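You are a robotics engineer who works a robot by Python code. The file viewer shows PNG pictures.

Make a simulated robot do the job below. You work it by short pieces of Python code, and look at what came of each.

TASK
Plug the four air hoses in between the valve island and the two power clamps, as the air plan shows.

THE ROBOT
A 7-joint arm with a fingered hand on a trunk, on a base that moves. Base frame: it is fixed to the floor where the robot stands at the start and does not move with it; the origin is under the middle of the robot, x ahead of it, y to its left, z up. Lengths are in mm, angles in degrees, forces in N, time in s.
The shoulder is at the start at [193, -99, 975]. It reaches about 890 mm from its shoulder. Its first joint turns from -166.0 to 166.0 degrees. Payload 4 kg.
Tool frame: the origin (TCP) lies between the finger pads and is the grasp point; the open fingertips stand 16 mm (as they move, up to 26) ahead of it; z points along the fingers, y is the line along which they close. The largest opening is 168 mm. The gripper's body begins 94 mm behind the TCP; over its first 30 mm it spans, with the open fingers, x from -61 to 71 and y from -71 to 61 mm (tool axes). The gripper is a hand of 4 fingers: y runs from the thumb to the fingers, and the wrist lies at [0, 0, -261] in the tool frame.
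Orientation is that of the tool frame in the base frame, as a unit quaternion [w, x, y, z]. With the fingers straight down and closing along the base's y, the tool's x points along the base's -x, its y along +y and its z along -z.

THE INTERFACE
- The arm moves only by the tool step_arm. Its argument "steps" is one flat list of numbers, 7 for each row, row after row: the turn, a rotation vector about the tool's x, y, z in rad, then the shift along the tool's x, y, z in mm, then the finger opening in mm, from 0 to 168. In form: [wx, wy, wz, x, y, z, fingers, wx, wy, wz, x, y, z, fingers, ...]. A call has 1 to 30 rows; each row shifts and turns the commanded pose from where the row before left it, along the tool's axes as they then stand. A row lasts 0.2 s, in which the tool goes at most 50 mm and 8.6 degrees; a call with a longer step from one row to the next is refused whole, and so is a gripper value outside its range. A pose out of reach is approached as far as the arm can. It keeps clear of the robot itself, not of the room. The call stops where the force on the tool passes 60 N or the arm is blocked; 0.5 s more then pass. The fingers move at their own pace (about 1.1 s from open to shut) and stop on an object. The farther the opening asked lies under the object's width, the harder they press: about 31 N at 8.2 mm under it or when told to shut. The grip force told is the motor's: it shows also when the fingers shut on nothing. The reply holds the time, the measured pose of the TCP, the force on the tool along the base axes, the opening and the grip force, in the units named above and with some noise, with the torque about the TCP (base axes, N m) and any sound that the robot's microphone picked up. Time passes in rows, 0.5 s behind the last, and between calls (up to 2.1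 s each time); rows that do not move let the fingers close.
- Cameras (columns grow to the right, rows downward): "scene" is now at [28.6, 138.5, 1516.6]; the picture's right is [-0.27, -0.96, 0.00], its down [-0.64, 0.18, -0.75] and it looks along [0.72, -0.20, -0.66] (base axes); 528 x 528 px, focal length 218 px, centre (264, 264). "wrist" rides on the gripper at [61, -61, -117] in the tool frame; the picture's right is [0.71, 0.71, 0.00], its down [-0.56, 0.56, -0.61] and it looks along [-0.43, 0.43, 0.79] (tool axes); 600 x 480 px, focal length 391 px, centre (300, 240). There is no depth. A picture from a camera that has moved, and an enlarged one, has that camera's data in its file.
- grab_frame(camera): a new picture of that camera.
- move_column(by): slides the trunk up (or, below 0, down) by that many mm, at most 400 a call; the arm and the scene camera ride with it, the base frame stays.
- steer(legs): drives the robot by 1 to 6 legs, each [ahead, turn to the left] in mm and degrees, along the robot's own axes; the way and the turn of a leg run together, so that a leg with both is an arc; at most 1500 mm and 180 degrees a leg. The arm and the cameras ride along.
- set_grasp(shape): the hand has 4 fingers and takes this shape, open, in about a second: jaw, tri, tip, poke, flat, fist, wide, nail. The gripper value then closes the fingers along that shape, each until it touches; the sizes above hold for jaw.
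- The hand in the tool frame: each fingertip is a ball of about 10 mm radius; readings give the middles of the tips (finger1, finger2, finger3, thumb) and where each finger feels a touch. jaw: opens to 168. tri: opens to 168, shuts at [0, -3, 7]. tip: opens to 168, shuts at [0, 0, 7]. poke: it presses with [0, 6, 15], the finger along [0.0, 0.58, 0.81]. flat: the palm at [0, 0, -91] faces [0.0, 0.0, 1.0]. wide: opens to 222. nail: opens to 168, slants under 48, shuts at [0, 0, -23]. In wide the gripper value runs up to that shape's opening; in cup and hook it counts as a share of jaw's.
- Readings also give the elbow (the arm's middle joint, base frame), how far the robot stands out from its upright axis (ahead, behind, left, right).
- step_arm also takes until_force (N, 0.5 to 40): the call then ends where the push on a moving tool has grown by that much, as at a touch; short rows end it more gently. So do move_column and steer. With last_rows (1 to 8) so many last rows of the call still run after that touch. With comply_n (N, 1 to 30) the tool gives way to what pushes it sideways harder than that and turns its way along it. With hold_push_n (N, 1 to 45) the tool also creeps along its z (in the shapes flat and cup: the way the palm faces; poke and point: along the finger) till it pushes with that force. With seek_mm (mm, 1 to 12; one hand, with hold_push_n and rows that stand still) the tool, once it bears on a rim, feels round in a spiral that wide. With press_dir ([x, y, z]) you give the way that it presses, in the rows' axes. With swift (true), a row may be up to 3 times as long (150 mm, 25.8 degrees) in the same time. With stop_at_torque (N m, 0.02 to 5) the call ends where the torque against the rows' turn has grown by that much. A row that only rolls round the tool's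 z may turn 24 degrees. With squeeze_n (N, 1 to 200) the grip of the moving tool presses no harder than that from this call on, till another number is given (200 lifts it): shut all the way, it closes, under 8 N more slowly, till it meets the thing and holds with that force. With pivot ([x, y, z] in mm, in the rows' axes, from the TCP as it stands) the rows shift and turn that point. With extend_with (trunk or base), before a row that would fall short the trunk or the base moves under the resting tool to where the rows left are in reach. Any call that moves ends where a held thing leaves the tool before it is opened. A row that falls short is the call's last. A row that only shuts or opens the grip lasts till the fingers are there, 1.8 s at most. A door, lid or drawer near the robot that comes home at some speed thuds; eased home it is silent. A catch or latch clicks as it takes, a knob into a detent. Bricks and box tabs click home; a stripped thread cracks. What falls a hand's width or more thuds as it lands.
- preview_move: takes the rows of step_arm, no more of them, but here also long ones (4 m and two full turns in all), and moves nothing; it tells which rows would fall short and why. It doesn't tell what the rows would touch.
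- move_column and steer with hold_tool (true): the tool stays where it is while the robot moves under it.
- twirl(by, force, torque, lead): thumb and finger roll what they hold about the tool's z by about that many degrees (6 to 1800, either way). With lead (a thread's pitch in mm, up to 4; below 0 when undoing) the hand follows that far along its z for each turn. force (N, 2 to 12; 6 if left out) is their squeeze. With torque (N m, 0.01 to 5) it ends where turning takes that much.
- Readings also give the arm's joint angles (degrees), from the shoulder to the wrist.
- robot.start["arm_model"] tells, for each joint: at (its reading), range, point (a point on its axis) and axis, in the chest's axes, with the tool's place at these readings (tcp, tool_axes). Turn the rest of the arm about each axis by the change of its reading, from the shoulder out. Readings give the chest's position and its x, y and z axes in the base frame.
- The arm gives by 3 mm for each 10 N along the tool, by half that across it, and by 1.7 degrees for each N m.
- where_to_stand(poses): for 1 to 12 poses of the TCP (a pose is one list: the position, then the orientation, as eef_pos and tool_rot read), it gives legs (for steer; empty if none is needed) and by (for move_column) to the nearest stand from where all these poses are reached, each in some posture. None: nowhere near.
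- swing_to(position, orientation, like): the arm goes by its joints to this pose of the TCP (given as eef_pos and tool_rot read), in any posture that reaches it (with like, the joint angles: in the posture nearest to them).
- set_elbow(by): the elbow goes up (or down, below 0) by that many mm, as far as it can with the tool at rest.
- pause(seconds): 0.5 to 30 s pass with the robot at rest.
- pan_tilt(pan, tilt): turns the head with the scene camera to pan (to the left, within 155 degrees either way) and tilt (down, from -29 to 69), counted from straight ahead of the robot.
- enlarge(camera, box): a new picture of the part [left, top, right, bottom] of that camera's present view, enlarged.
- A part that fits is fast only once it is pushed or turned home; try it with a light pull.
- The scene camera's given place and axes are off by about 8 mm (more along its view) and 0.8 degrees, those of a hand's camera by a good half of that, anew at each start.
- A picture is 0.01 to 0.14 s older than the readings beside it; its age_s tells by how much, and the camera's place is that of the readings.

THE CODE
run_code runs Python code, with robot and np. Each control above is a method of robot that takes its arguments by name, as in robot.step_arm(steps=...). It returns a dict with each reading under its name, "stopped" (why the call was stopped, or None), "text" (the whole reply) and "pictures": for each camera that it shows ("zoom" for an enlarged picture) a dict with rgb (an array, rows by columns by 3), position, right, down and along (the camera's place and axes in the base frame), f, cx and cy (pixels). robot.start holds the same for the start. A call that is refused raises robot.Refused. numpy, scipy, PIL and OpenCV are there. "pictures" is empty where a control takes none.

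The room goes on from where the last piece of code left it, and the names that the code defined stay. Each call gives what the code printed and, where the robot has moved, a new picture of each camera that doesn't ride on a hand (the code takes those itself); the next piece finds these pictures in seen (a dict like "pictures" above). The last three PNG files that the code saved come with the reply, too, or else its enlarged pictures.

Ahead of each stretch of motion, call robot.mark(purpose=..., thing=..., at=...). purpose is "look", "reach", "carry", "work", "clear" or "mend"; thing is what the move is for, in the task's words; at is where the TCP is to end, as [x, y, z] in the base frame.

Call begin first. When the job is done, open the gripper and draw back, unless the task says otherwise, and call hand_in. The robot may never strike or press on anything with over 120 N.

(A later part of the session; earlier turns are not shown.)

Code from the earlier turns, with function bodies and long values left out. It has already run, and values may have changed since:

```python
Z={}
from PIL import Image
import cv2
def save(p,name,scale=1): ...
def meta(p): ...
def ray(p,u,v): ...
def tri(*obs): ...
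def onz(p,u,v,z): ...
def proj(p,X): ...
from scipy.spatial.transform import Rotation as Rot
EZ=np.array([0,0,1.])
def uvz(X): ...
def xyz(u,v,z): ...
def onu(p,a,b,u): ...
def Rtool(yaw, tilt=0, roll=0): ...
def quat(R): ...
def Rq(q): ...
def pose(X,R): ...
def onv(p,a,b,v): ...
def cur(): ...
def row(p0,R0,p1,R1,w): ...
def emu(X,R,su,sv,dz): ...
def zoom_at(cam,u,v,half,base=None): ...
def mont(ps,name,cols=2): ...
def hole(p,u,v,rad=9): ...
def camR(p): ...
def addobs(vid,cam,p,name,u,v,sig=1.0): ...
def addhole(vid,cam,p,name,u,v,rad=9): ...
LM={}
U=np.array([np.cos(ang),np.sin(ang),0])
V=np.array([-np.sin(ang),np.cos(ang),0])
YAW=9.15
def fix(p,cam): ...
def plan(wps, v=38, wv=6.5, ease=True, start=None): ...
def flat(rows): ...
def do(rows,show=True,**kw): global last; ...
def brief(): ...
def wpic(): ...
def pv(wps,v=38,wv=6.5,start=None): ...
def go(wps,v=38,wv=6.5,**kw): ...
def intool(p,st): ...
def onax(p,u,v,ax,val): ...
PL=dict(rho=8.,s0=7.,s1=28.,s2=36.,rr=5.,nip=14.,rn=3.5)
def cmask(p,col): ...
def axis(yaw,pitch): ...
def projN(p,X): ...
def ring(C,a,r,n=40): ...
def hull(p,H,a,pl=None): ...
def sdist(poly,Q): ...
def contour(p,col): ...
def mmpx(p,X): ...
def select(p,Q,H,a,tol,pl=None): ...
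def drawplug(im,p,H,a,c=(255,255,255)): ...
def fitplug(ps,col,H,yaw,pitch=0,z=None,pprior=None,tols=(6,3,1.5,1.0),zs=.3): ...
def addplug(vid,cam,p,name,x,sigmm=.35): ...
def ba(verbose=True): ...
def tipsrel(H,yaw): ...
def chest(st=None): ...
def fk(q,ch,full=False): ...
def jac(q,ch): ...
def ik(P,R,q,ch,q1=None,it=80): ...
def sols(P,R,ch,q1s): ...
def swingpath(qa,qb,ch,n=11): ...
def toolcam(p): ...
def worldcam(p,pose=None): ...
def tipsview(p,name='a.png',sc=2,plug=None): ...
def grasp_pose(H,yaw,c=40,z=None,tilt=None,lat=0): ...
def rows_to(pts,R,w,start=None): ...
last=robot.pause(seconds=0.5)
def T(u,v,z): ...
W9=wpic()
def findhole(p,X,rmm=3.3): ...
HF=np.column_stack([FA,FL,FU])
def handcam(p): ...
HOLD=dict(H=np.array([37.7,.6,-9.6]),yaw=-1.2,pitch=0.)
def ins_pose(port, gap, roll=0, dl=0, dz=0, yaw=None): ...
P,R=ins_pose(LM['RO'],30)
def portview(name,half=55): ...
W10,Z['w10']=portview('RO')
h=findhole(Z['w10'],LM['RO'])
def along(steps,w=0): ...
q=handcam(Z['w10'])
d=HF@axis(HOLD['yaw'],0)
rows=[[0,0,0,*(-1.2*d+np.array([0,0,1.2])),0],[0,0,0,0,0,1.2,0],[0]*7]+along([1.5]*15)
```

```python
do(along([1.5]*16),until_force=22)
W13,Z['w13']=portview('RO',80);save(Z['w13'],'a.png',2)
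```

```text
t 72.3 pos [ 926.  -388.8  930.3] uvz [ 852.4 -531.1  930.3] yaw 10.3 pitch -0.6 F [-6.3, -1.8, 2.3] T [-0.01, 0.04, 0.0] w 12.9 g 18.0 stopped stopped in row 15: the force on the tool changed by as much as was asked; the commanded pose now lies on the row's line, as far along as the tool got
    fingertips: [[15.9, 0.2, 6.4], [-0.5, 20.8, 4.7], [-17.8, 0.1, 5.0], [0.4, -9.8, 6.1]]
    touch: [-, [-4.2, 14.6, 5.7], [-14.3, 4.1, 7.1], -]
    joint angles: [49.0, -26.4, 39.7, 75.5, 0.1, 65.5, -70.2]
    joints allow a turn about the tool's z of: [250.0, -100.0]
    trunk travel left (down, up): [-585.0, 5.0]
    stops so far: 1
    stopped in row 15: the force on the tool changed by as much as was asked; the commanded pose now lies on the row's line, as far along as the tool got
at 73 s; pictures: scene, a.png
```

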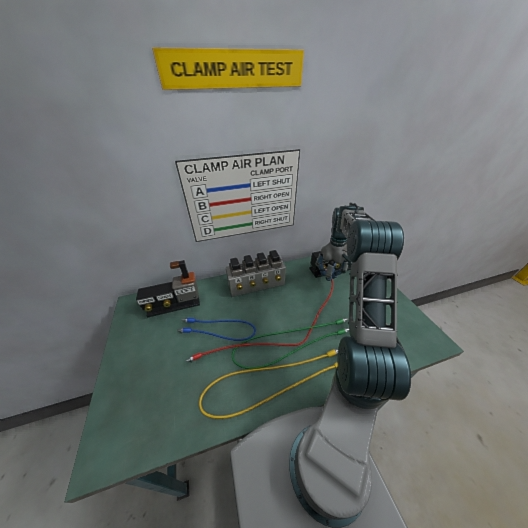

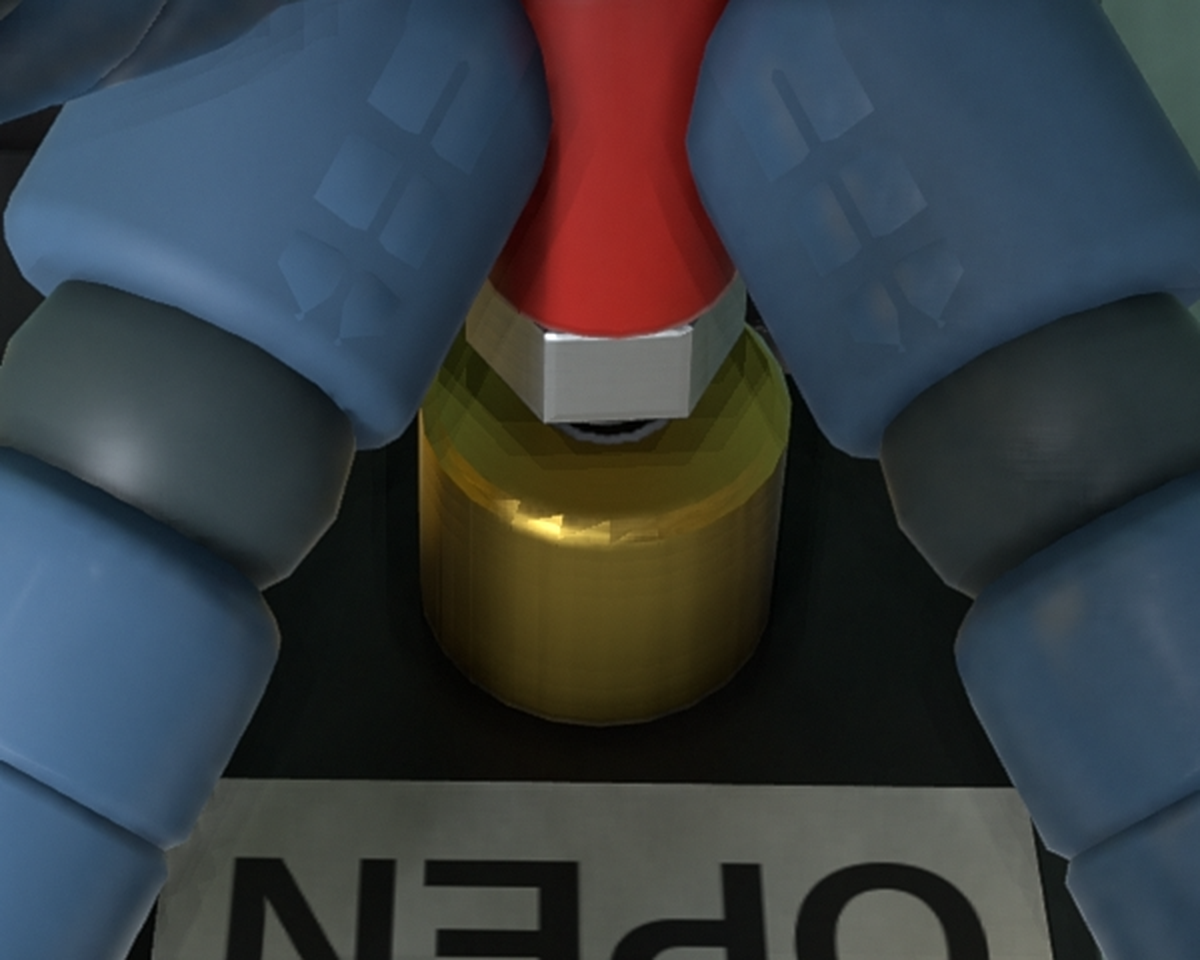

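```python
print(last['text'])
def gap(p,u,v,r=4.5):
    return onax(handcam(p),u,v,2,HOLD['H'][2]+r)[0]-HOLD['H'][0]
print('gap',gap(Z['w13'],305,443/2),gap(Z['w12'],294,578/2))
do(along([2,2,2]+[1.]*14),until_force=28)
W14,Z['w14']=portview('RO',80);save(Z['w14'],'a.png',2)
```

```text
t: 72.3
eef_pos: [926.0, -388.8, 930.3]
tool_rot: [-0.006, 0.298, 0.954, 0.0]
ft_force: [-6.3, -1.8, 2.3]
ft_torque: [-0.01, 0.04, 0.0]
width: 12.9
grasp_force: 18.0
shape: jaw
fingertips: [[15.9, 0.2, 6.4], [-0.5, 20.8, 4.7], [-17.8, 0.1, 5.0], [0.4, -9.8, 6.1]]
touch: [-, [-4.2, 14.6, 5.7], [-14.3, 4.1, 7.1], -]
joint angles: [49.0, -26.4, 39.7, 75.5, 0.1, 65.5, -70.2]
elbow: [664.2, -318.8, 1280.5]
joints allow a turn about the tool's z of: [250.0, -100.0]
trunk travel left (down, up): [-585.0, 5.0]
robot x, y, heading: [290.8, -169.2, 8.0]
stands out: [659.0, 255.0, 267.0, 365.0]
chest position: [289.3, -167.9, 1101.6]
chest axes: [[0.9907, 0.1359, 0.0008], [-0.1359, 0.9907, 0.0], [-0.0008, -0.0001, 1.0]]
head pan, tilt: [-15.5, 41.3]
stops so far: 1
stopped in row 15: the force on the tool changed by as much as was asked; the commanded pose now lies on the row's line, as far along as the tool got
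gap 5.4693724446260745 15.15437021756874
t 76.9 pos [ 929.5 -388.3  929.5] uvz [ 855.9 -531.2  929.5] yaw 10.3 pitch -0.9 F [-11.3, -2.2, 4.5] T [-0.02, 0.03, 0.0] w 12.9 g 17.6 stopped stopped in row 17: the force on the tool changed by as much as was asked; the commanded pose now lies on the row's line, as far along as the tool got
    fingertips: [[15.9, 0.2, 6.4], [-0.5, 20.8, 4.7], [-16.5, -0.1, 3.7], [0.4, -9.8, 6.1]]
    touch: [-, [-4.3, 15.0, 4.8], [-13.2, 3.3, 6.5], [-3.6, -1.6, 6.7]]
    joint angles: [48.0, -25.2, 40.9, 73.4, 0.0, 66.9, -70.2]
    joints allow a turn about the tool's z of: [250.0, -100.0]
    trunk travel left (down, up): [-585.0, 5.0]
    heard: snap
    stops so far: 1
    stopped in row 17: the force on the tool changed by as much as was asked; the commanded pose now lies on the row's line, as far along as the tool got
at 77 s; pictures: scene, a.png
```

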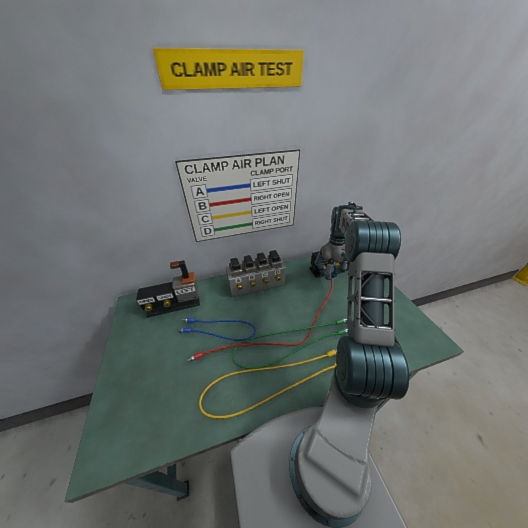

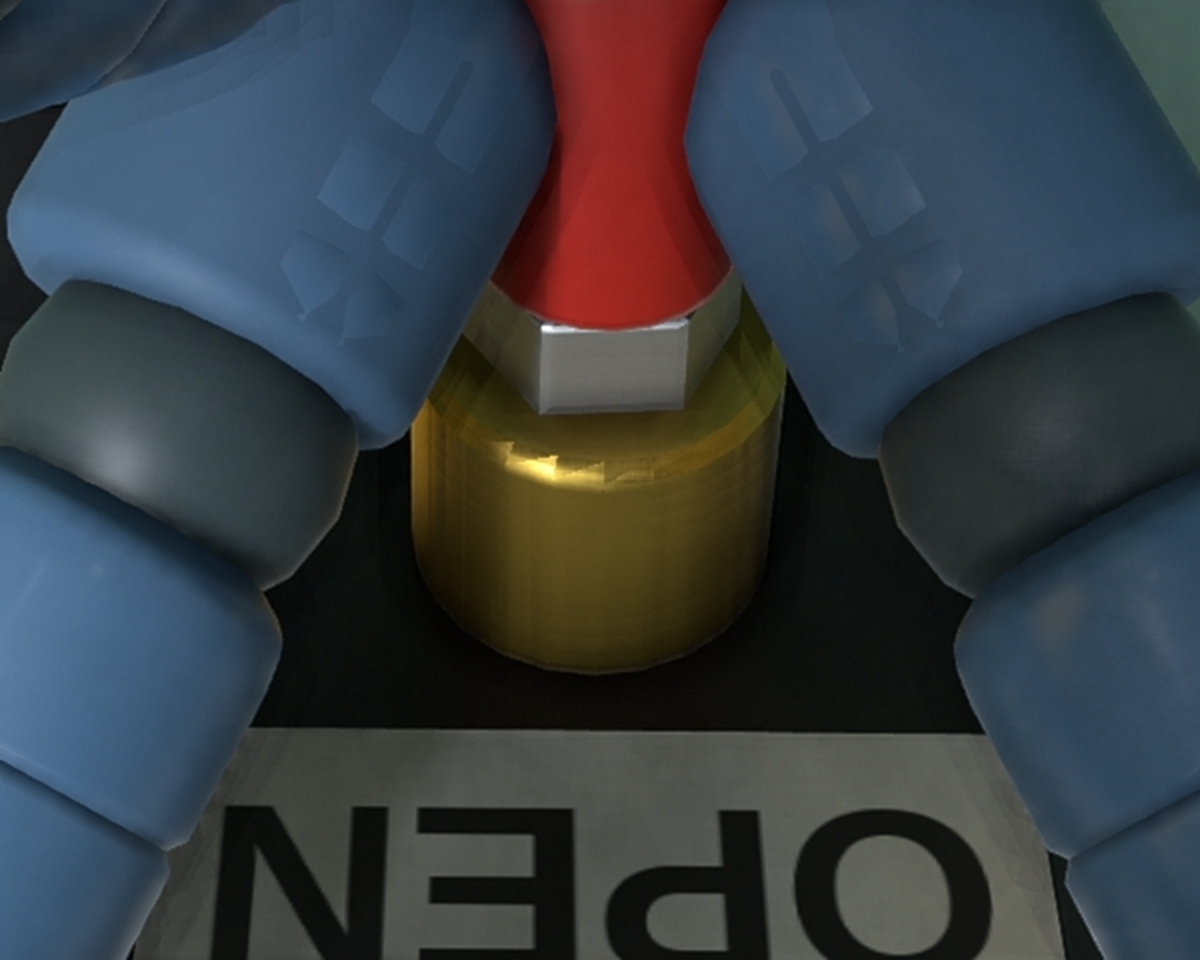

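```python
robot.mark(purpose='work',thing='light pull on the red plug in RIGHT OPEN',at=[float(t) for t in cur()[0]])
do(along([-2,-2,-2,-1.5,-1.5,-1.,0,0]))
W15,Z['w15']=portview('RO',80);save(Z['w15'],'a.png',1.5)
```

```text
t 78.7 pos [ 928.4 -388.7  930.1] uvz [ 854.8 -531.4  930.1] yaw 10.4 pitch 0.6 F [8.2, 0.7, 0.8] T [0.02, -0.04, -0.1] w 12.8 g 18.0 stopped None
    mean force: [8.37, 0.24, 1.33]
    fingertips: [[15.9, 0.2, 6.4], [-0.5, 20.8, 4.7], [-17.9, -0.3, 5.2], [0.4, -9.8, 6.1]]
    touch: [-, [-4.3, 15.2, 6.4], [-14.2, 3.6, 6.9], -]
    joint angles: [49.2, -26.6, 38.4, 77.3, -0.5, 63.5, -69.9]
    joints allow a turn about the tool's z of: [250.0, -100.0]
    trunk travel left (down, up): [-585.0, 5.0]
    stops so far: 1
at 79 s; pictures: scene, a.png
```

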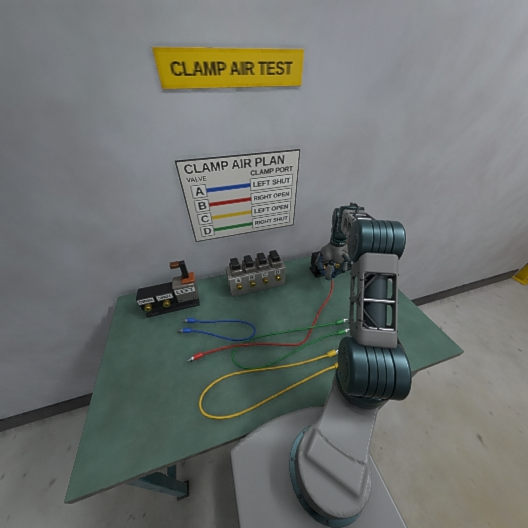

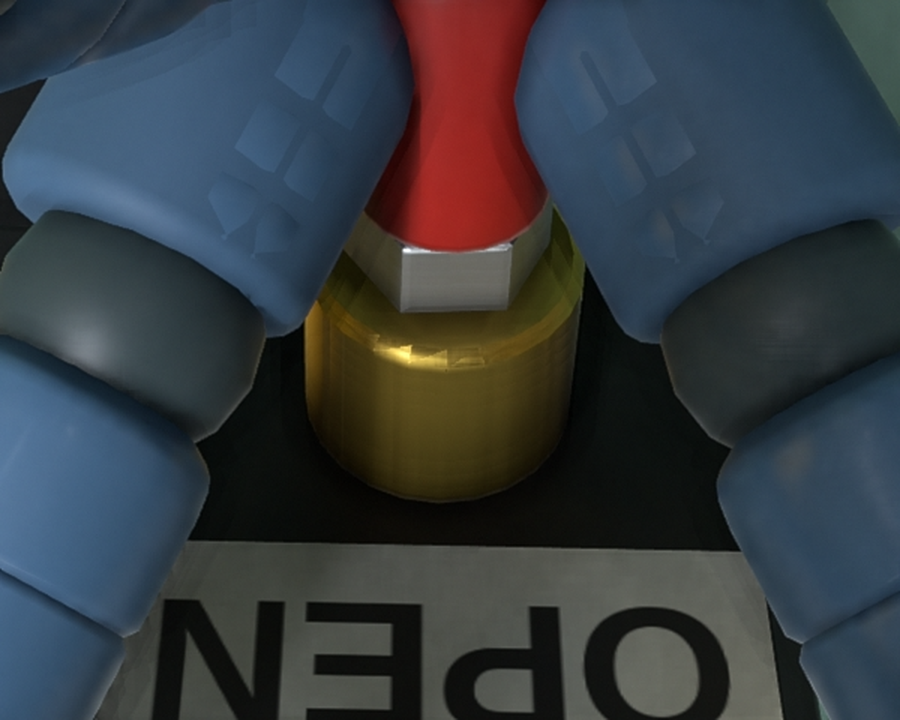

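```python
def spic(): return robot.grab_frame(camera='scene')['pictures']['scene']
def topview(name='top.png',tiles=None):
    # bird's-eye mosaic of the bench from the scene camera; up = toward the wall
    S=fix(spic(),'scene');us=np.arange(960,420,-1.);vs=np.arange(280,-720,-1.)
    VV,UU=np.meshgrid(vs,us);X=UU[...,None]*U+VV[...,None]*V+EZ*865;X=X.reshape(-1,3)
    out=np.zeros((len(X),3),np.uint8)
    for cu,cv_ in[(175,325),(275,325),(375,300),(175,405),(275,405),(375,385)]:
        q=fix(zoom_at('scene',cu,cv_,62),'scene');uv=projN(q,X)-.5
        ok=(uv>2).all(1)&(uv<525).all(1)
        m=uv.reshape(len(us),len(vs),2).astype(np.float32)
        im=cv2.remap(np.asarray(q['rgb']),m[...,0],m[...,1],cv2.INTER_LINEAR).reshape(-1,3);out[ok]=im[ok]
    im=np.ascontiguousarray(np.clip(out.reshape(len(us),len(vs),3)*1.4,0,255).astype(np.uint8))
    for u in range(500,960,100): cv2.putText(im,str(u),(0,int(960-u)+4),0,.4,(255,255,255));cv2.line(im,(28,int(960-u)),(36,int(960-u)),(255,255,255))
    for v in range(-700,280,100): cv2.putText(im,str(v),(int(280-v)-12,535),0,.4,(255,255,255));cv2.line(im,(int(280-v),515),(int(280-v),523),(255,255,255))
    Image.fromarray(im).resize((1300,702),Image.LANCZOS).save(name)
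topview()
Z['s15']=zoom_at('scene',197,356,25);save(Z['s15'],'a.png')
```

```text
at 79 s; pictures: top.png, a.png
```

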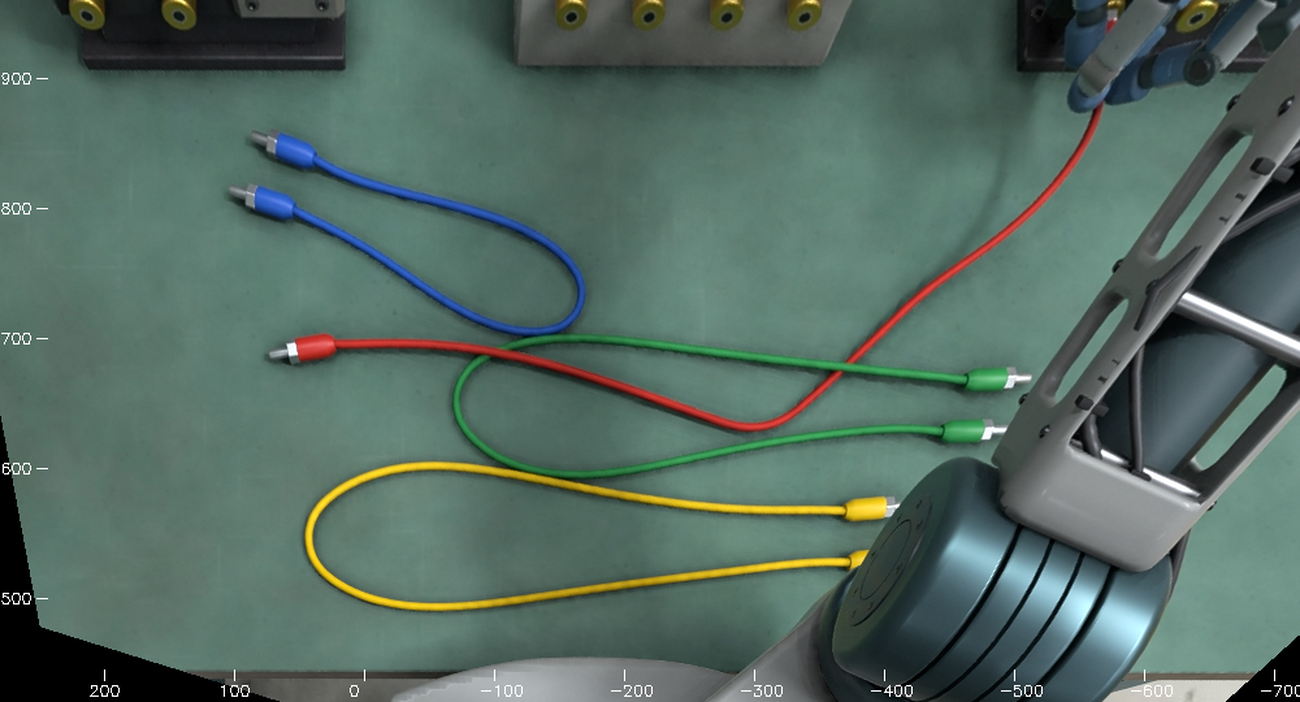

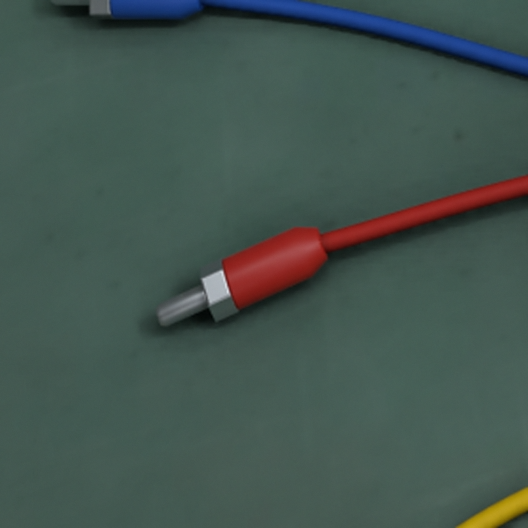

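```python
zp=868.
x,c,ns=fitplug([fix(Z['s15'],'scene')],'r',T(688,58,zp),108,z=zp,pprior=(0,.3),zs=.05);print(x,c,ns,uvz(x[:3]))
Hc=x[:3].copy();yc=x[3]
def release():
    d=HF@axis(HOLD['yaw'],0)
    do([[0,0,0,*(d*2),47],[0]*6+[47]],show=False)
p0,R0=cur()
robot.mark(purpose='clear',thing='red air hose plug in RIGHT OPEN',at=[float(t) for t in p0-10*U+[0,0,35]])
d=HF@axis(0,0)
do([[0,0,0,*(d*2.5),47],[0]*6+[47],[0,0,0,*(-d*3+[0,0,-10]),47],[0,0,0,*(-d*8+[0,0,-22]),47]])
Wc=wpic();save(Wc,'b.png')
P,R=grasp_pose(Hc,yc,c=38,z=905)
robot.mark(purpose='reach',thing='red air hose, second plug',at=[float(t) for t in P])
go([(T(790,-420,975),Rtool(22),47),(T(725,-130,965),Rtool(80),47),(P+T(3,-22,18),Rtool(yc-3),47),(P,R,47)],v=40,wv=7)
def plugview(col,H,yaw,name='a.png'):
    W=wpic();uv=proj(worldcam(W),H-axis(yaw,0)*15);z=zoom_at('wrist',uv[0],uv[1],120);q=worldcam(z)
    x,c,ns=fitplug([q],col,H,yaw,z=zp,pprior=(0,.3),zs=.05);print('plug',x,round(c,1),ns,'moved',x[:3]-H)
    im=z['rgb'].copy();drawplug(im,q,x[:3],axis(*x[3:]));mont([im,W],name);return x[:3].copy(),x[3]
Hc,yc=plugview('r',Hc,yc)
```

```text
[670.3 166.4 868.  108.1  -1.4] 10.820805366572568 [237] [688.2  57.7 868. ]
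t 80.0 pos [ 917.2 -388.1  961.5] uvz [ 843.8 -529.   961.5] yaw 10.6 pitch 0.3 F [0.5, -0.2, 0.6] T [0.03, 0.0, 0.02] w 47.9 g 0.1 stopped None
    fingertips: [[33.2, 0.1, 7.8], [-0.4, 32.6, 6.8], [-33.0, -0.2, 7.1], [-0.2, -32.3, 5.1]]
    joint angles: [49.5, -26.7, 34.1, 78.2, -0.5, 67.3, -70.1]
    joints allow a turn about the tool's z of: [250.0, -100.0]
    trunk travel left (down, up): [-585.0, 5.0]
    stops so far: 1
t 84.1 pos [680.3 129.1 909.9] uvz [692.2  19.3 909.9] yaw 108.0 pitch -0.1 F [-0.2, 0.6, 0.5] T [0.0, 0.02, 0.02] w 48.0 g 0.1 stopped None
    fingertips: [[33.2, 0.1, 7.8], [-0.4, 32.6, 6.8], [-33.0, -0.2, 7.1], [-0.2, -32.3, 5.1]]
    joint angles: [19.0, -73.6, 20.2, 111.6, -0.1, 48.3, -90.5]
    joints allow a turn about the tool's z of: [270.0, -80.0]
    trunk travel left (down, up): [-585.0, 5.0]
    stops so far: 1
plug [671.1 166.2 868.  108.2  -0. ] 5.2 [347] moved [ 0.8 -0.2  0. ]
at 84 s; pictures: scene, b.png, a.png
```

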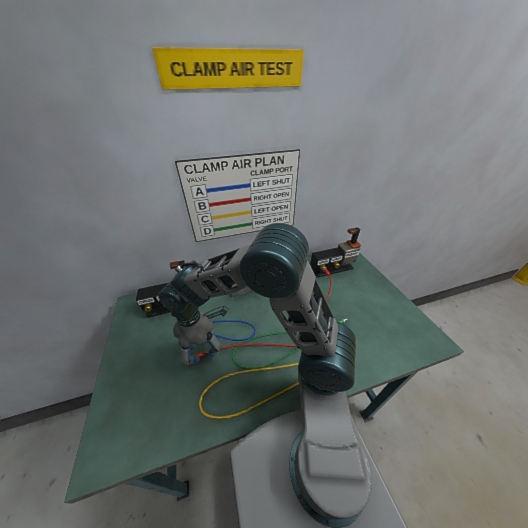

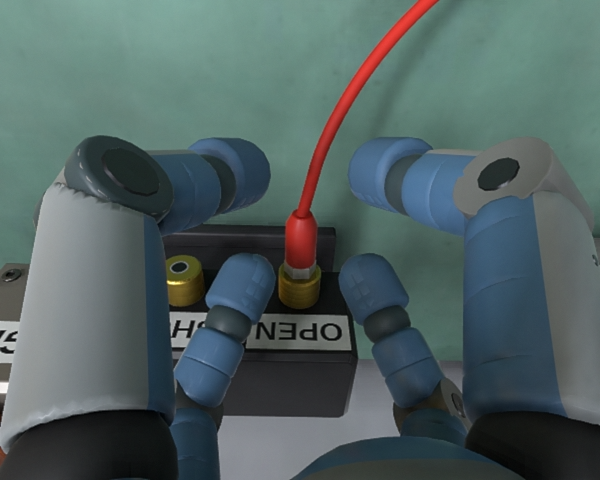

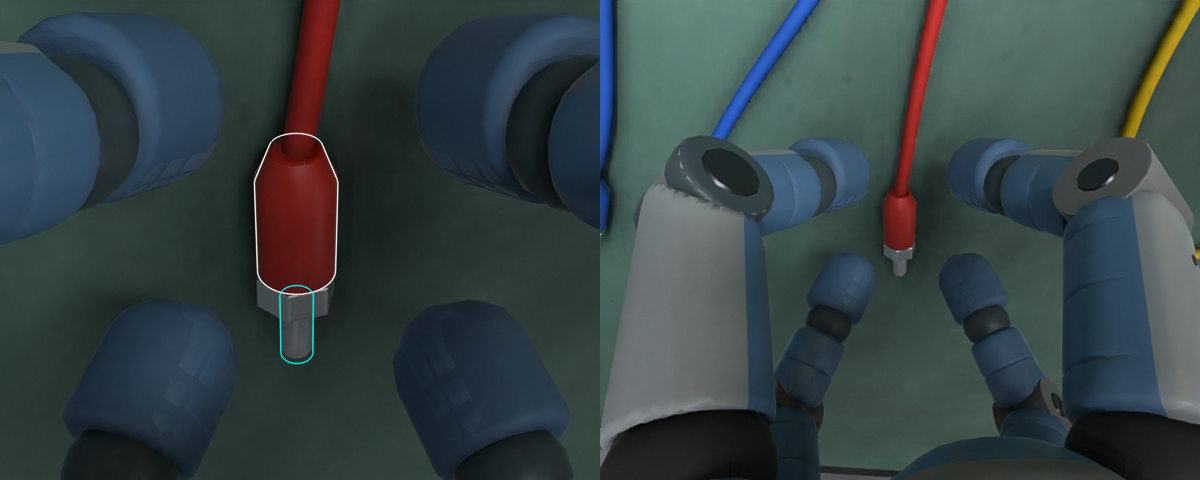

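```python
def descend(H,yaw,c=38,lat=0,w=47):
    P,R=grasp_pose(H,yaw,c=c,z=870.5,lat=lat);p0,_=cur();h=p0[2]-P[2]
    hs=[k for k in(h*.72,h*.45) if k>9]+[8,4.5,2.5,1.2,0,-1,-2,-3,-4,-5,-6]
    do(rows_to([P+[0,0,k] for k in hs],R,w),until_force=4);tipsrel(H,yaw)
def pinch(yaw,lat=0):
    p0,R0=cur();do([row(p0,R0,p0+axis(yaw+90,0)*lat-[0,0,1.5],R0,0)]+[[0]*6+[0]]*6,squeeze_n=18)
def holdpic():
    return zoom_at('wrist',305,285,90)
descend(Hc,yc)
pinch(yc);zgrip=cur()[0][2]
Hb=holdpic();save(Hb,'a.png',1.5)
```

```text
t 87.0 pos [683.  130.1 877.9] uvz [695.   19.8 877.9] yaw 107.8 pitch 0.1 F [0.9, 1.0, 0.4] T [0.01, 0.02, 0.0] w 47.8 g 0.1 stopped stopped in row 10: the force on the tool changed by as much as was asked; the commanded pose now lies on the row's line, as far along as the tool got
    fingertips: [[33.2, 0.1, 7.8], [-0.4, 32.6, 6.8], [-33.0, -0.2, 7.1], [-0.2, -32.3, 5.1]]
    touch: [-, [-1.5, 34.1, 17.9], -, -]
    joint angles: [18.7, -72.9, 24.9, 112.1, -0.2, 43.0, -90.9]
    joints allow a turn about the tool's z of: [270.0, -80.0]
    trunk travel left (down, up): [-585.0, 5.0]
    stops so far: 1
    stopped in row 10: the force on the tool changed by as much as was asked; the commanded pose now lies on the row's line, as far along as the tool got
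f1 rearL s 61.2 lat 23.7 dz 2.1
f2 frontL s 14.5 lat 22.6 dz 3.2
f3 frontR s 14.9 lat -23.6 dz 2.8
th rearR s 60.8 lat -22.8 dz 4.7
t 88.9 pos [683.2 128.1 879.1] uvz [694.9  17.8 879.1] yaw 107.9 pitch -0.2 F [-3.1, -3.5, 11.0] T [-0.24, 0.07, -0.09] w 11.3 g 0.2 stopped None
    mean force: [-2.1, -0.46, 6.8]
    fingertips: [[15.2, -0.3, 7.7], [0.3, 25.7, 6.6], [-23.6, 0.1, 7.5], [-0.1, -13.8, 8.1]]
    touch: [[15.6, 0.5, 19.0], -, -, [-2.9, -15.7, 19.4]]
    joint angles: [18.6, -72.8, 24.8, 112.1, -0.1, 43.6, -90.9]
    joints allow a turn about the tool's z of: [270.0, -80.0]
    trunk travel left (down, up): [-585.0, 5.0]
    stops so far: 1
at 89 s; pictures: scene, a.png
```

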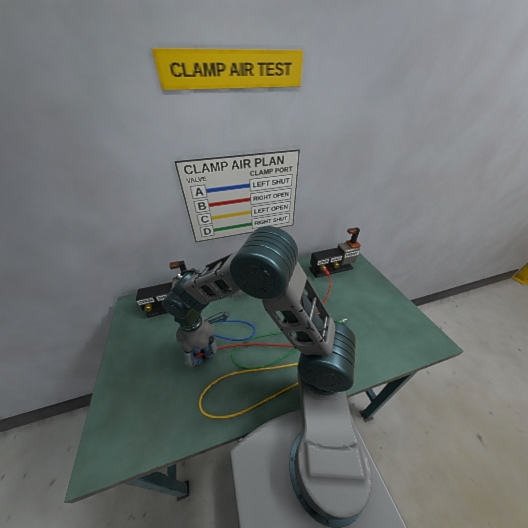

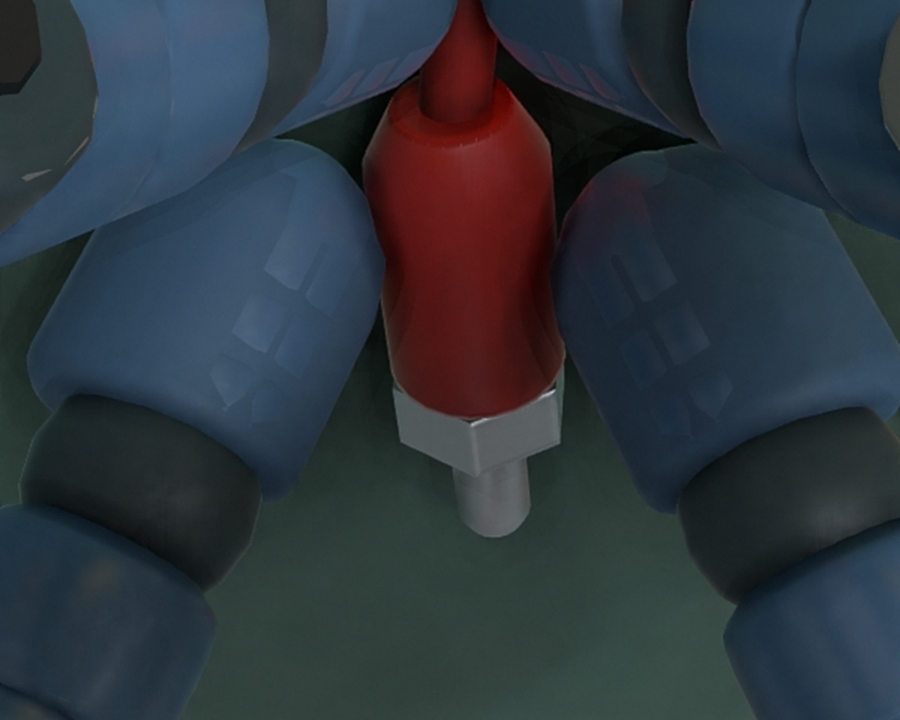

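```python
do([[0]*6+[0]]*3);zgrip=cur()[0][2]
Hb=holdpic();save(Hb,'a.png',1.5)
```

```text
t 91.1 pos [683.5 128.5 879.1] uvz [695.2  18.2 879.1] yaw 107.9 pitch -0.2 F [-2.4, -3.0, 9.3] T [-0.13, 0.06, -0.02] w 9.8 g 16.6 stopped None
    mean force: [-1.19, -3.39, 10.02]
    fingertips: [[12.5, -0.1, 8.2], [-0.2, 18.0, 3.6], [-19.3, 0.1, 4.9], [0.2, -12.7, 8.3]]
    touch: [[13.1, -1.2, 19.2], [-4.5, 15.3, 7.0], [-15.3, 3.0, 7.8], -]
    joint angles: [18.7, -72.8, 24.8, 112.1, -0.1, 43.5, -90.9]
    joints allow a turn about the tool's z of: [270.0, -80.0]
    trunk travel left (down, up): [-585.0, 5.0]
    stops so far: 1
at 91 s; pictures: scene, a.png
```

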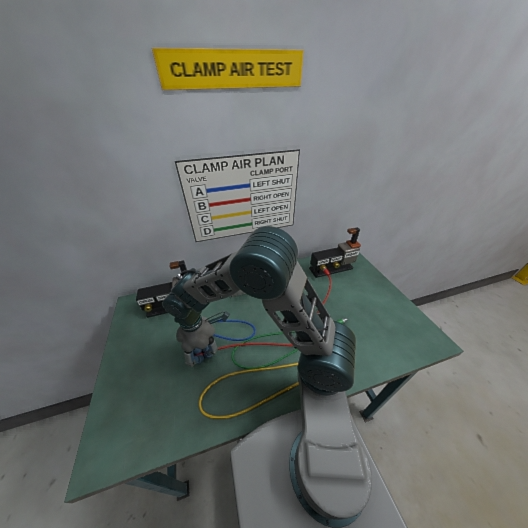

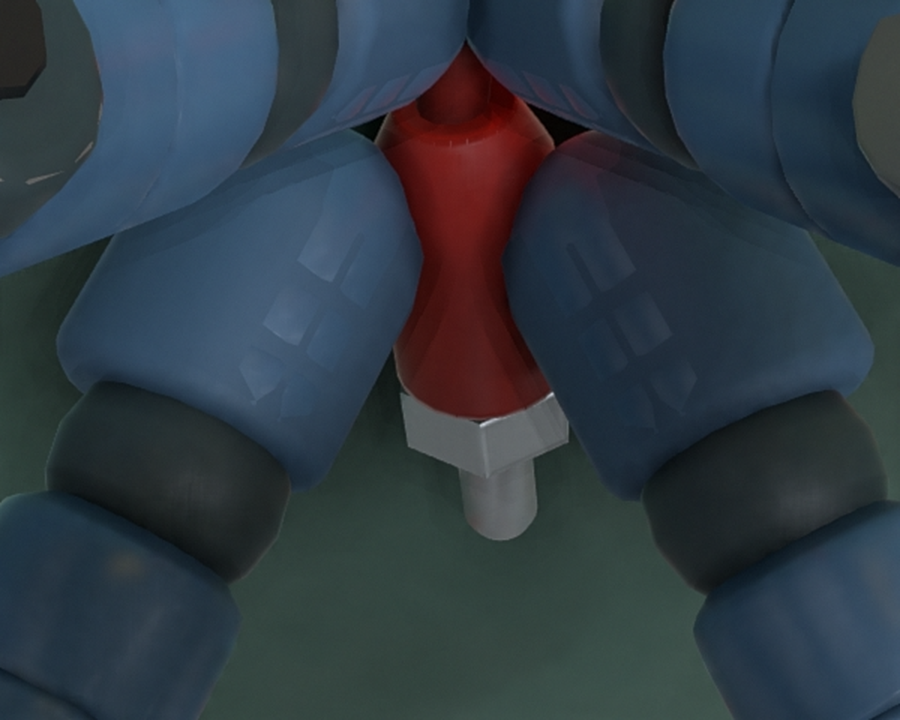

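```python
robot.mark(purpose='carry',thing='red air hose, second plug, to valve B',at=[float(t) for t in ins_pose(LM['B'],30)[0]])
p0,R0=cur()
do(rows_to([p0+[0,0,k] for k in(5,13,25,40)],R0,0))
Hl=holdpic();mont([Hb,Hl],'a.png')
```

```text
t 92.5 pos [683.  130.2 916. ] uvz [695.   19.9 916. ] yaw 107.9 pitch -0.1 F [-0.1, -0.5, -0.2] T [0.05, -0.04, 0.01] w 9.4 g 5.3 stopped None
    fingertips: [[13.7, -0.1, 8.6], [-0.1, 19.9, 5.1], [-20.0, -0.5, 6.2], [0.2, -12.7, 8.3]]
    touch: [-, [-5.3, 15.0, 8.1], [-15.0, 4.6, 9.3], -]
    joint angles: [18.3, -72.6, 19.4, 111.2, -0.1, 49.4, -90.8]
    joints allow a turn about the tool's z of: [270.0, -80.0]
    trunk travel left (down, up): [-585.0, 5.0]
    stops so far: 1
at 93 s; pictures: scene, a.png
```

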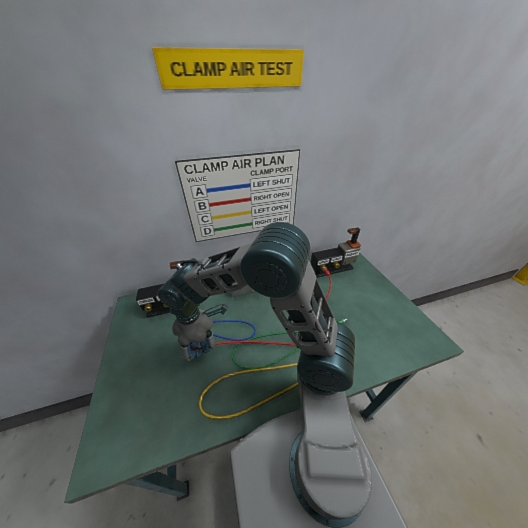

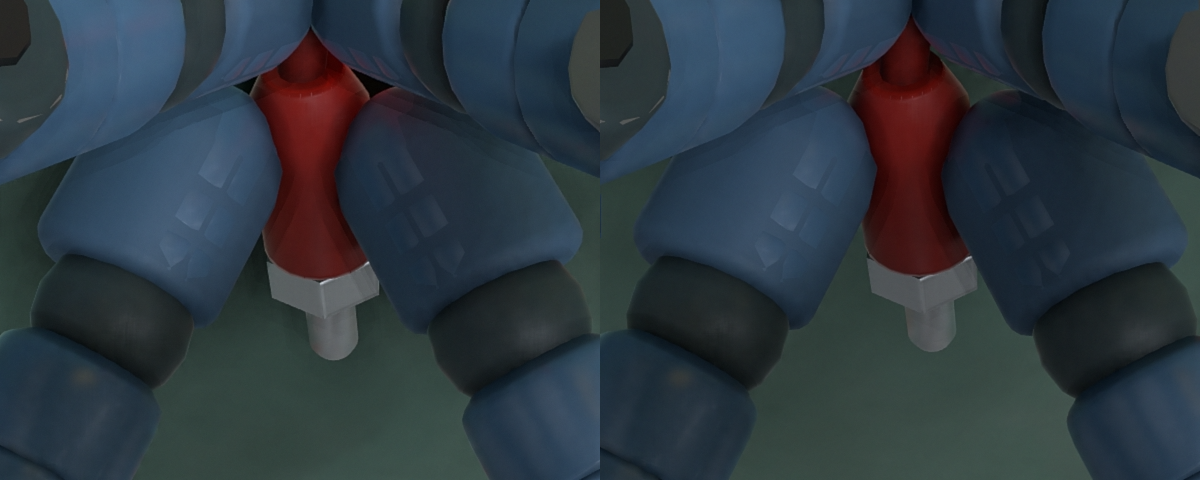

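```python
last=robot.pause(seconds=1.0);brief()
Hl2=holdpic();mont([Hl,Hl2],'a.png')
```

```text
t 93.6 pos [683.  130.2 915.9] uvz [695.   19.9 915.9] yaw 107.9 pitch -0.1 F [-0.6, 0.3, -0.1] T [0.0, 0.0, 0.0] w 9.3 g 4.6 stopped None
    mean force: [-0.04, -0.15, -0.34]
    fingertips: [[13.7, -0.1, 8.6], [-0.1, 19.9, 5.1], [-20.0, -0.5, 6.2], [0.2, -12.7, 8.3]]
    touch: [-, [-5.2, 15.6, 7.6], [-13.3, 3.9, 9.7], -]
    joint angles: [18.2, -72.6, 19.5, 111.2, -0.1, 49.4, -90.8]
    trunk travel left (down, up): [-585.0, 5.0]
    stops so far: 1
at 94 s; pictures: scene, a.png
```

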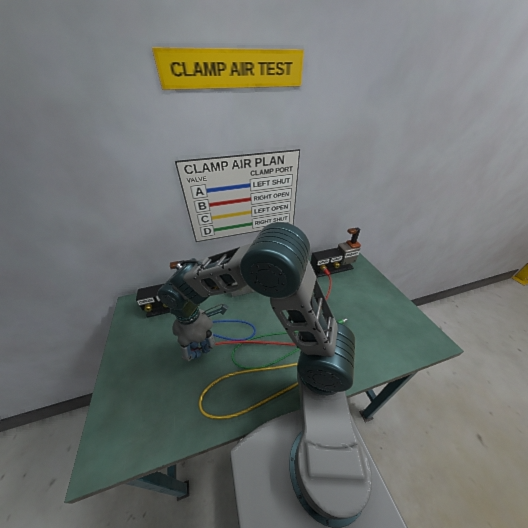

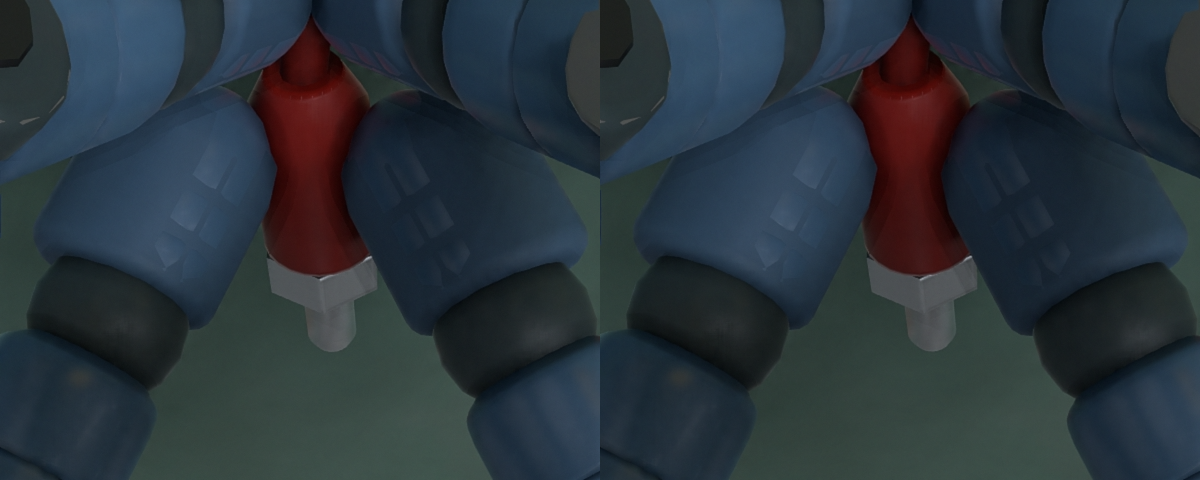

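```python
do([[0]*6+[0]]*3,squeeze_n=20)
Hl3=holdpic();mont([Hl2,Hl3],'a.png')
```

```text
t 94.3 pos [682.9 130.3 915.8] uvz [694.9  20.  915.8] yaw 107.9 pitch -0.1 F [0.7, 0.3, -0.1] T [0.0, -0.03, 0.03] w 9.3 g 4.5 stopped None
    mean force: [0.03, -0.3, -0.26]
    fingertips: [[13.7, -0.1, 8.6], [-0.1, 19.9, 5.1], [-20.0, -0.5, 6.2], [0.2, -12.7, 8.3]]
    touch: [-, [-5.8, 14.8, 7.6], [-14.0, 4.2, 8.8], -]
    joint angles: [18.2, -72.6, 19.5, 111.2, -0.1, 49.4, -90.8]
    joints allow a turn about the tool's z of: [270.0, -80.0]
    trunk travel left (down, up): [-585.0, 5.0]
    stops so far: 1
at 94 s; pictures: scene, a.png
```

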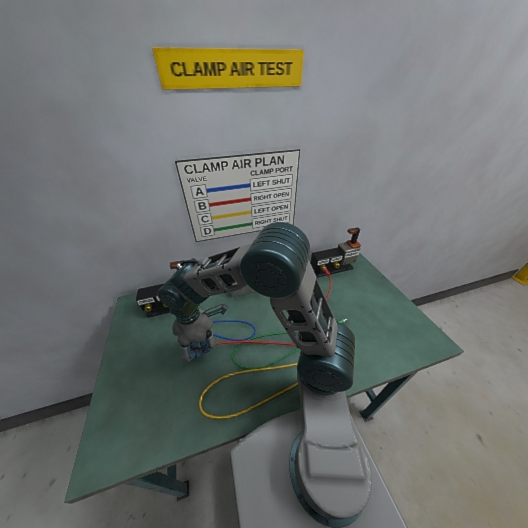

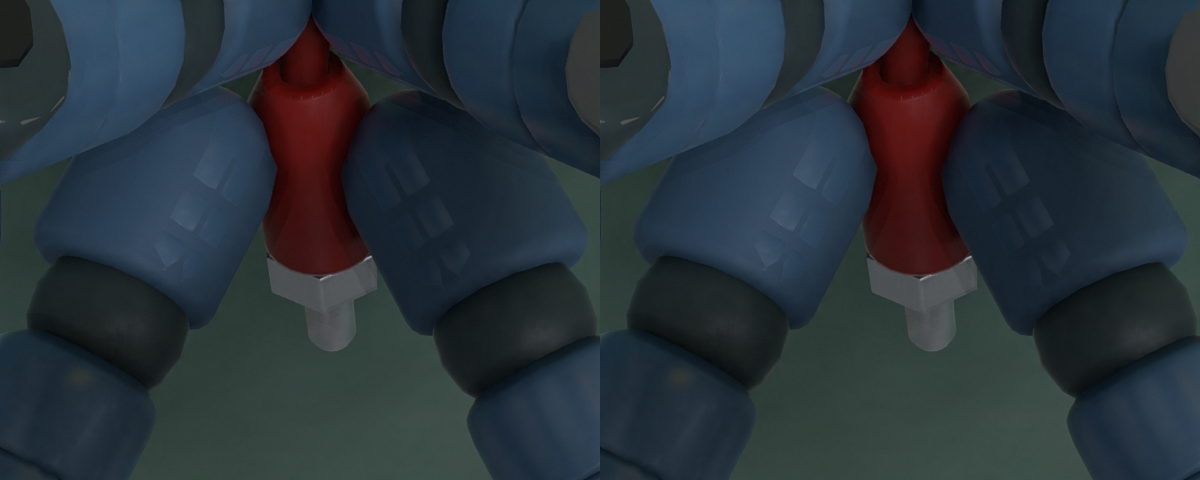

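```python
q=fix(W9,'wrist');qz=fix(Z['w9'],'wrist')
print('port foot',uvz(onz(qz,245,443,921+11)))
uf=uvz(onz(qz,245,443,921+11))[0]
a=uvz(onu(q,440/1.5,582/1.5,uf));print('bevel low',a)
b=uvz(onu(q,440/1.5,592/1.5,uf+3));print('bevel high',b)
c=uvz(onz(q,440/1.5,599/1.5,b[2]));print('solenoid foot',c, uvz(onz(q,394/1.5,601/1.5,b[2])),uvz(onz(q,488/1.5,597/1.5,b[2])))
d=uvz(onu(q,440/1.5,652/1.5,c[0]));print('solenoid top',d)
print('coil foot',uvz(onz(q,440/1.5,670/1.5,d[2]+3)))
sl=fix(Z['s1_l'],'scene');wl=fix(Z['w1_l'],'wrist');w0=fix(Z['wlc'],'wrist')
print('LEFT label tl',uvz(tri((sl,309,229),(w0,260,423),(wl,363,446))[0]),'tr',uvz(tri((sl,450,199),(w0,108,380),(wl,234,367))[0]))
print('SHUT label tl',uvz(tri((sl,176,272),(w0,386,436))[0]),'tr',uvz(tri((sl,288,249),(w0,286,404))[0]))
for nm,px in dict(head_tl=(303,222),head_bl=(342,315),head_top=(299,214)).items(): print(nm,uvz(onu(sl,*px,909)))
for nm,px in dict(black_edge=(150,272),black_top=(150,262)).items(): print(nm,uvz(onu(sl,*px,914)))
print('LS',uvz(LM['LS']))
Z['s_r']=zoom_at('scene',335,258,25);save(Z['s_r'],'a.png',1.5)
```

```text
port foot [ 912.9 -263.3  932. ]
bevel low [ 912.9 -260.5  963. ]
bevel high [ 915.9 -261.   965.7]
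solenoid foot [ 921.2 -261.9  965.7] [ 919.7 -281.3  965.7] [ 922.8 -241.7  965.7]
solenoid top [ 921.2 -261.6  987.9]
coil foot [ 929.6 -262.9  990.9]
LEFT label tl [910.3  84.9 971.5] tr [909.5  15.3 972.2]
SHUT label tl [913.6 150.8 959.2] tr [911.5  97.7 959.9]
head_tl [909.   85.5 978.3]
head_bl [909.   85.3 907. ]
head_top [909.   85.8 984.1]
black_edge [914.  161.9 962.4]
black_top [914.  159.8 969.1]
LS [894.5 125.3 921.9]
at 94 s; pictures: a.png
```

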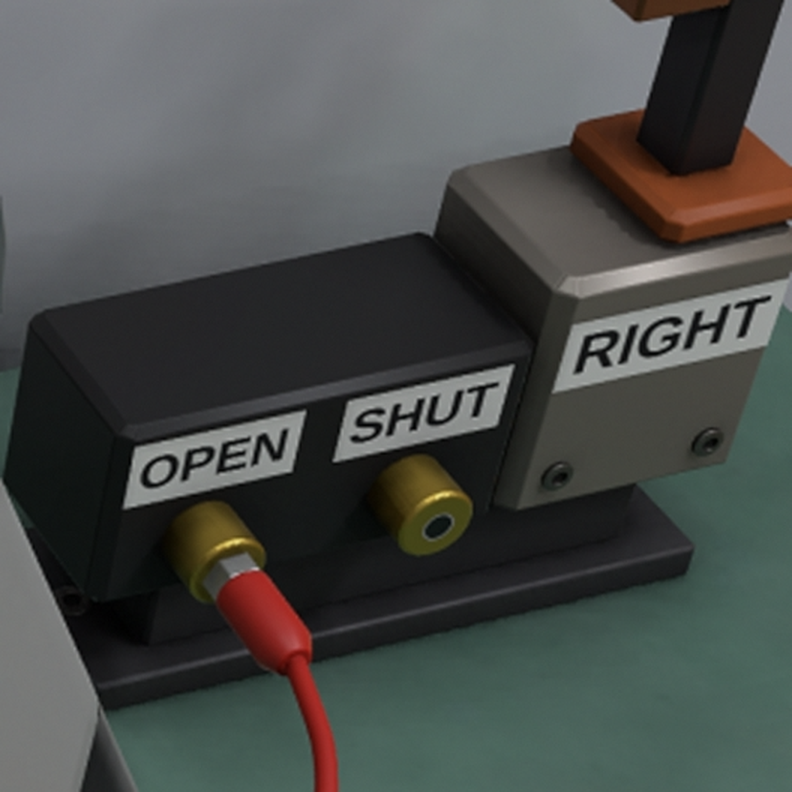

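```python
robot.mark(purpose='mend',thing='weak grip on the second red plug',at=[683,130,878])
TILT=-2.5
p0,R0=cur();R=Rtool(109,TILT)
P=np.array([p0[0],p0[1],878.5])
do(rows_to([P+[0,0,k] for k in(26,16,8,4,2,1,0,-1,-2,-3)],R,0),until_force=3)
do([[0]*6+[42]])
Hc,yc=plugview('r',Hc,yc+4);tipsrel(Hc,yc)
```

```text
t 97.1 pos [684.  128.5 881.1] uvz [695.7  18.1 881.1] yaw 109.4 pitch -2.4 F [0.4, -0.9, 0.9] T [0.03, 0.02, 0.01] w 8.7 g 4.9 stopped stopped in row 9: the force on the tool changed by as much as was asked; the commanded pose now lies on the row's line, as far along as the tool got
    fingertips: [[13.7, -0.1, 8.6], [-0.1, 19.9, 5.1], [-20.0, -0.5, 6.2], [0.2, -12.7, 8.3]]
    touch: [-, [-5.1, 15.3, 6.8], [-14.1, 3.8, 7.4], -]
    joint angles: [17.0, -72.7, 24.6, 112.0, 2.6, 44.7, -92.6]
    joints allow a turn about the tool's z of: [270.0, -80.0]
    trunk travel left (down, up): [-585.0, 5.0]
    stops so far: 1
    stopped in row 9: the force on the tool changed by as much as was asked; the commanded pose now lies on the row's line, as far along as the tool got
t 98.0 pos [683.9 128.7 880.8] uvz [695.7  18.3 880.8] yaw 109.5 pitch -2.4 F [-0.1, 0.0, 0.3] T [-0.01, 0.01, 0.0] w 42.3 g 0.0 stopped None
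    mean force: [0.18, -0.23, 0.72]
    fingertips: [[31.2, -0.4, 7.1], [-0.7, 31.3, 7.3], [-31.2, -0.1, 7.0], [-0.3, -30.9, 7.4]]
    joint angles: [16.9, -72.7, 24.7, 112.0, 2.6, 44.7, -92.6]
    joints allow a turn about the tool's z of: [270.0, -80.0]
    trunk travel left (down, up): [-585.0, 5.0]
    stops so far: 1
plug [668.8 165.7 868.  113.7   0. ] 16.4 [380] moved [-2.3 -0.4 -0. ]
f1 rearL s 61.0 lat 24.4 dz 6.6
f2 frontL s 16.2 lat 21.0 dz 4.5
f3 frontR s 20.0 lat -22.6 dz 5.0
th rearR s 63.5 lat -19.4 dz 6.4
at 98 s; pictures: scene, a.png
```

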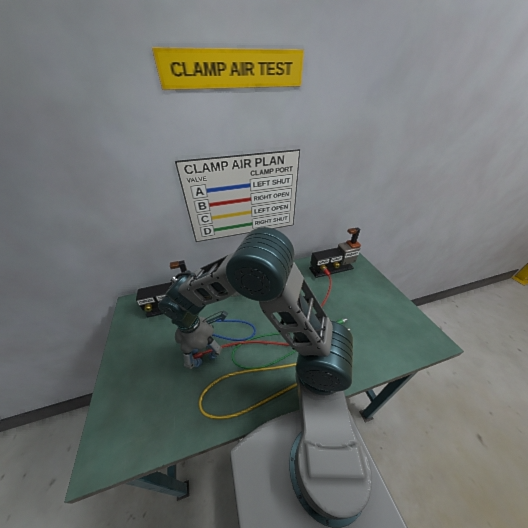

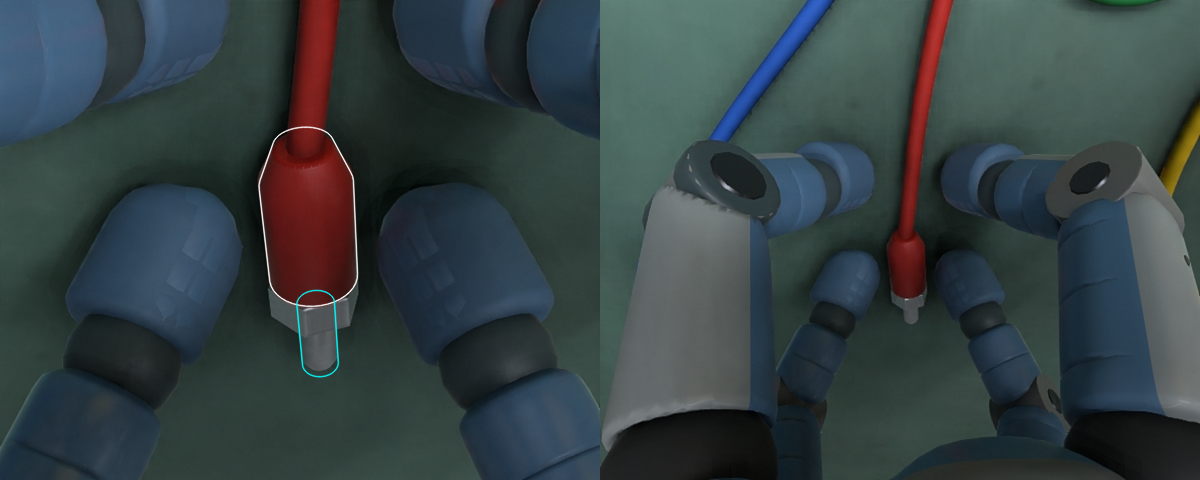

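```python
P,R=grasp_pose(Hc,yc,c=38,z=872)
do(rows_to([P+[0,0,k] for k in(1.5,.5,-.5,-1.5,-2.5,-3.5,-4.5,-5.5)],R,42),until_force=4);tipsrel(Hc,yc)
def pinch(yaw,lat=0,pre=2.5):
    p0,R0=cur();do([row(p0,R0,p0+axis(yaw+90,0)*lat-[0,0,pre],R0,0)]+[[0]*6+[0]]*11,squeeze_n=18)
    g=last['grasp_force']
    for k in range(3):
        if g>17.2: break
        do([[0]*6+[0]]*2);g=last['grasp_force']
    return g
g=pinch(yc);zgrip=cur()[0][2]
Hb=holdpic();save(Hb,'a.png',1.5)
```

```text
t 99.4 pos [685.  132.2 879.2] uvz [697.3  21.6 879.2] yaw 113.4 pitch -2.7 F [0.4, -0.6, 0.5] T [-0.01, -0.01, -0.01] w 43.0 g 0.0 stopped stopped in row 4: the force on the tool changed by as much as was asked; the commanded pose now lies on the row's line, as far along as the tool got
    fingertips: [[31.2, -0.4, 7.1], [0.2, 30.4, 6.8], [-30.6, 0.2, 5.8], [-0.3, -30.9, 7.4]]
    touch: [-, [-6.2, 31.6, 17.8], -, -]
    joint angles: [16.4, -72.5, 25.3, 111.4, 2.9, 45.1, -96.7]
    joints allow a turn about the tool's z of: [270.0, -70.0]
    trunk travel left (down, up): [-585.0, 5.0]
    stops so far: 1
    stopped in row 4: the force on the tool changed by as much as was asked; the commanded pose now lies on the row's line, as far along as the tool got
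f1 rearL s 59.8 lat 20.5 dz 5.2
f2 frontL s 16.1 lat 20.2 dz 3.5
f3 frontR s 15.8 lat -22.9 dz 4.3
th rearR s 59.3 lat -23.3 dz 4.8
t 101.9 pos [683.5 130.1 879.1] uvz [695.5  19.8 879.1] yaw 113.5 pitch -2.9 F [-1.6, -1.3, 6.7] T [-0.11, 0.06, 0.02] w 8.1 g 17.6 stopped None
    mean force: [-1.96, 0.06, 5.99]
    fingertips: [[11.8, -0.8, 7.2], [-0.3, 18.4, 4.5], [-18.6, -0.6, 6.0], [-0.6, -12.7, 7.8]]
    touch: [[11.9, 4.8, 18.3], [-5.2, 15.1, 6.3], [-14.5, 4.0, 6.6], -]
    joint angles: [16.4, -72.5, 25.3, 111.4, 2.9, 45.3, -96.6]
    joints allow a turn about the tool's z of: [270.0, -70.0]
    trunk travel left (down, up): [-585.0, 5.0]
    stops so far: 1
at 102 s; pictures: scene, a.png
```

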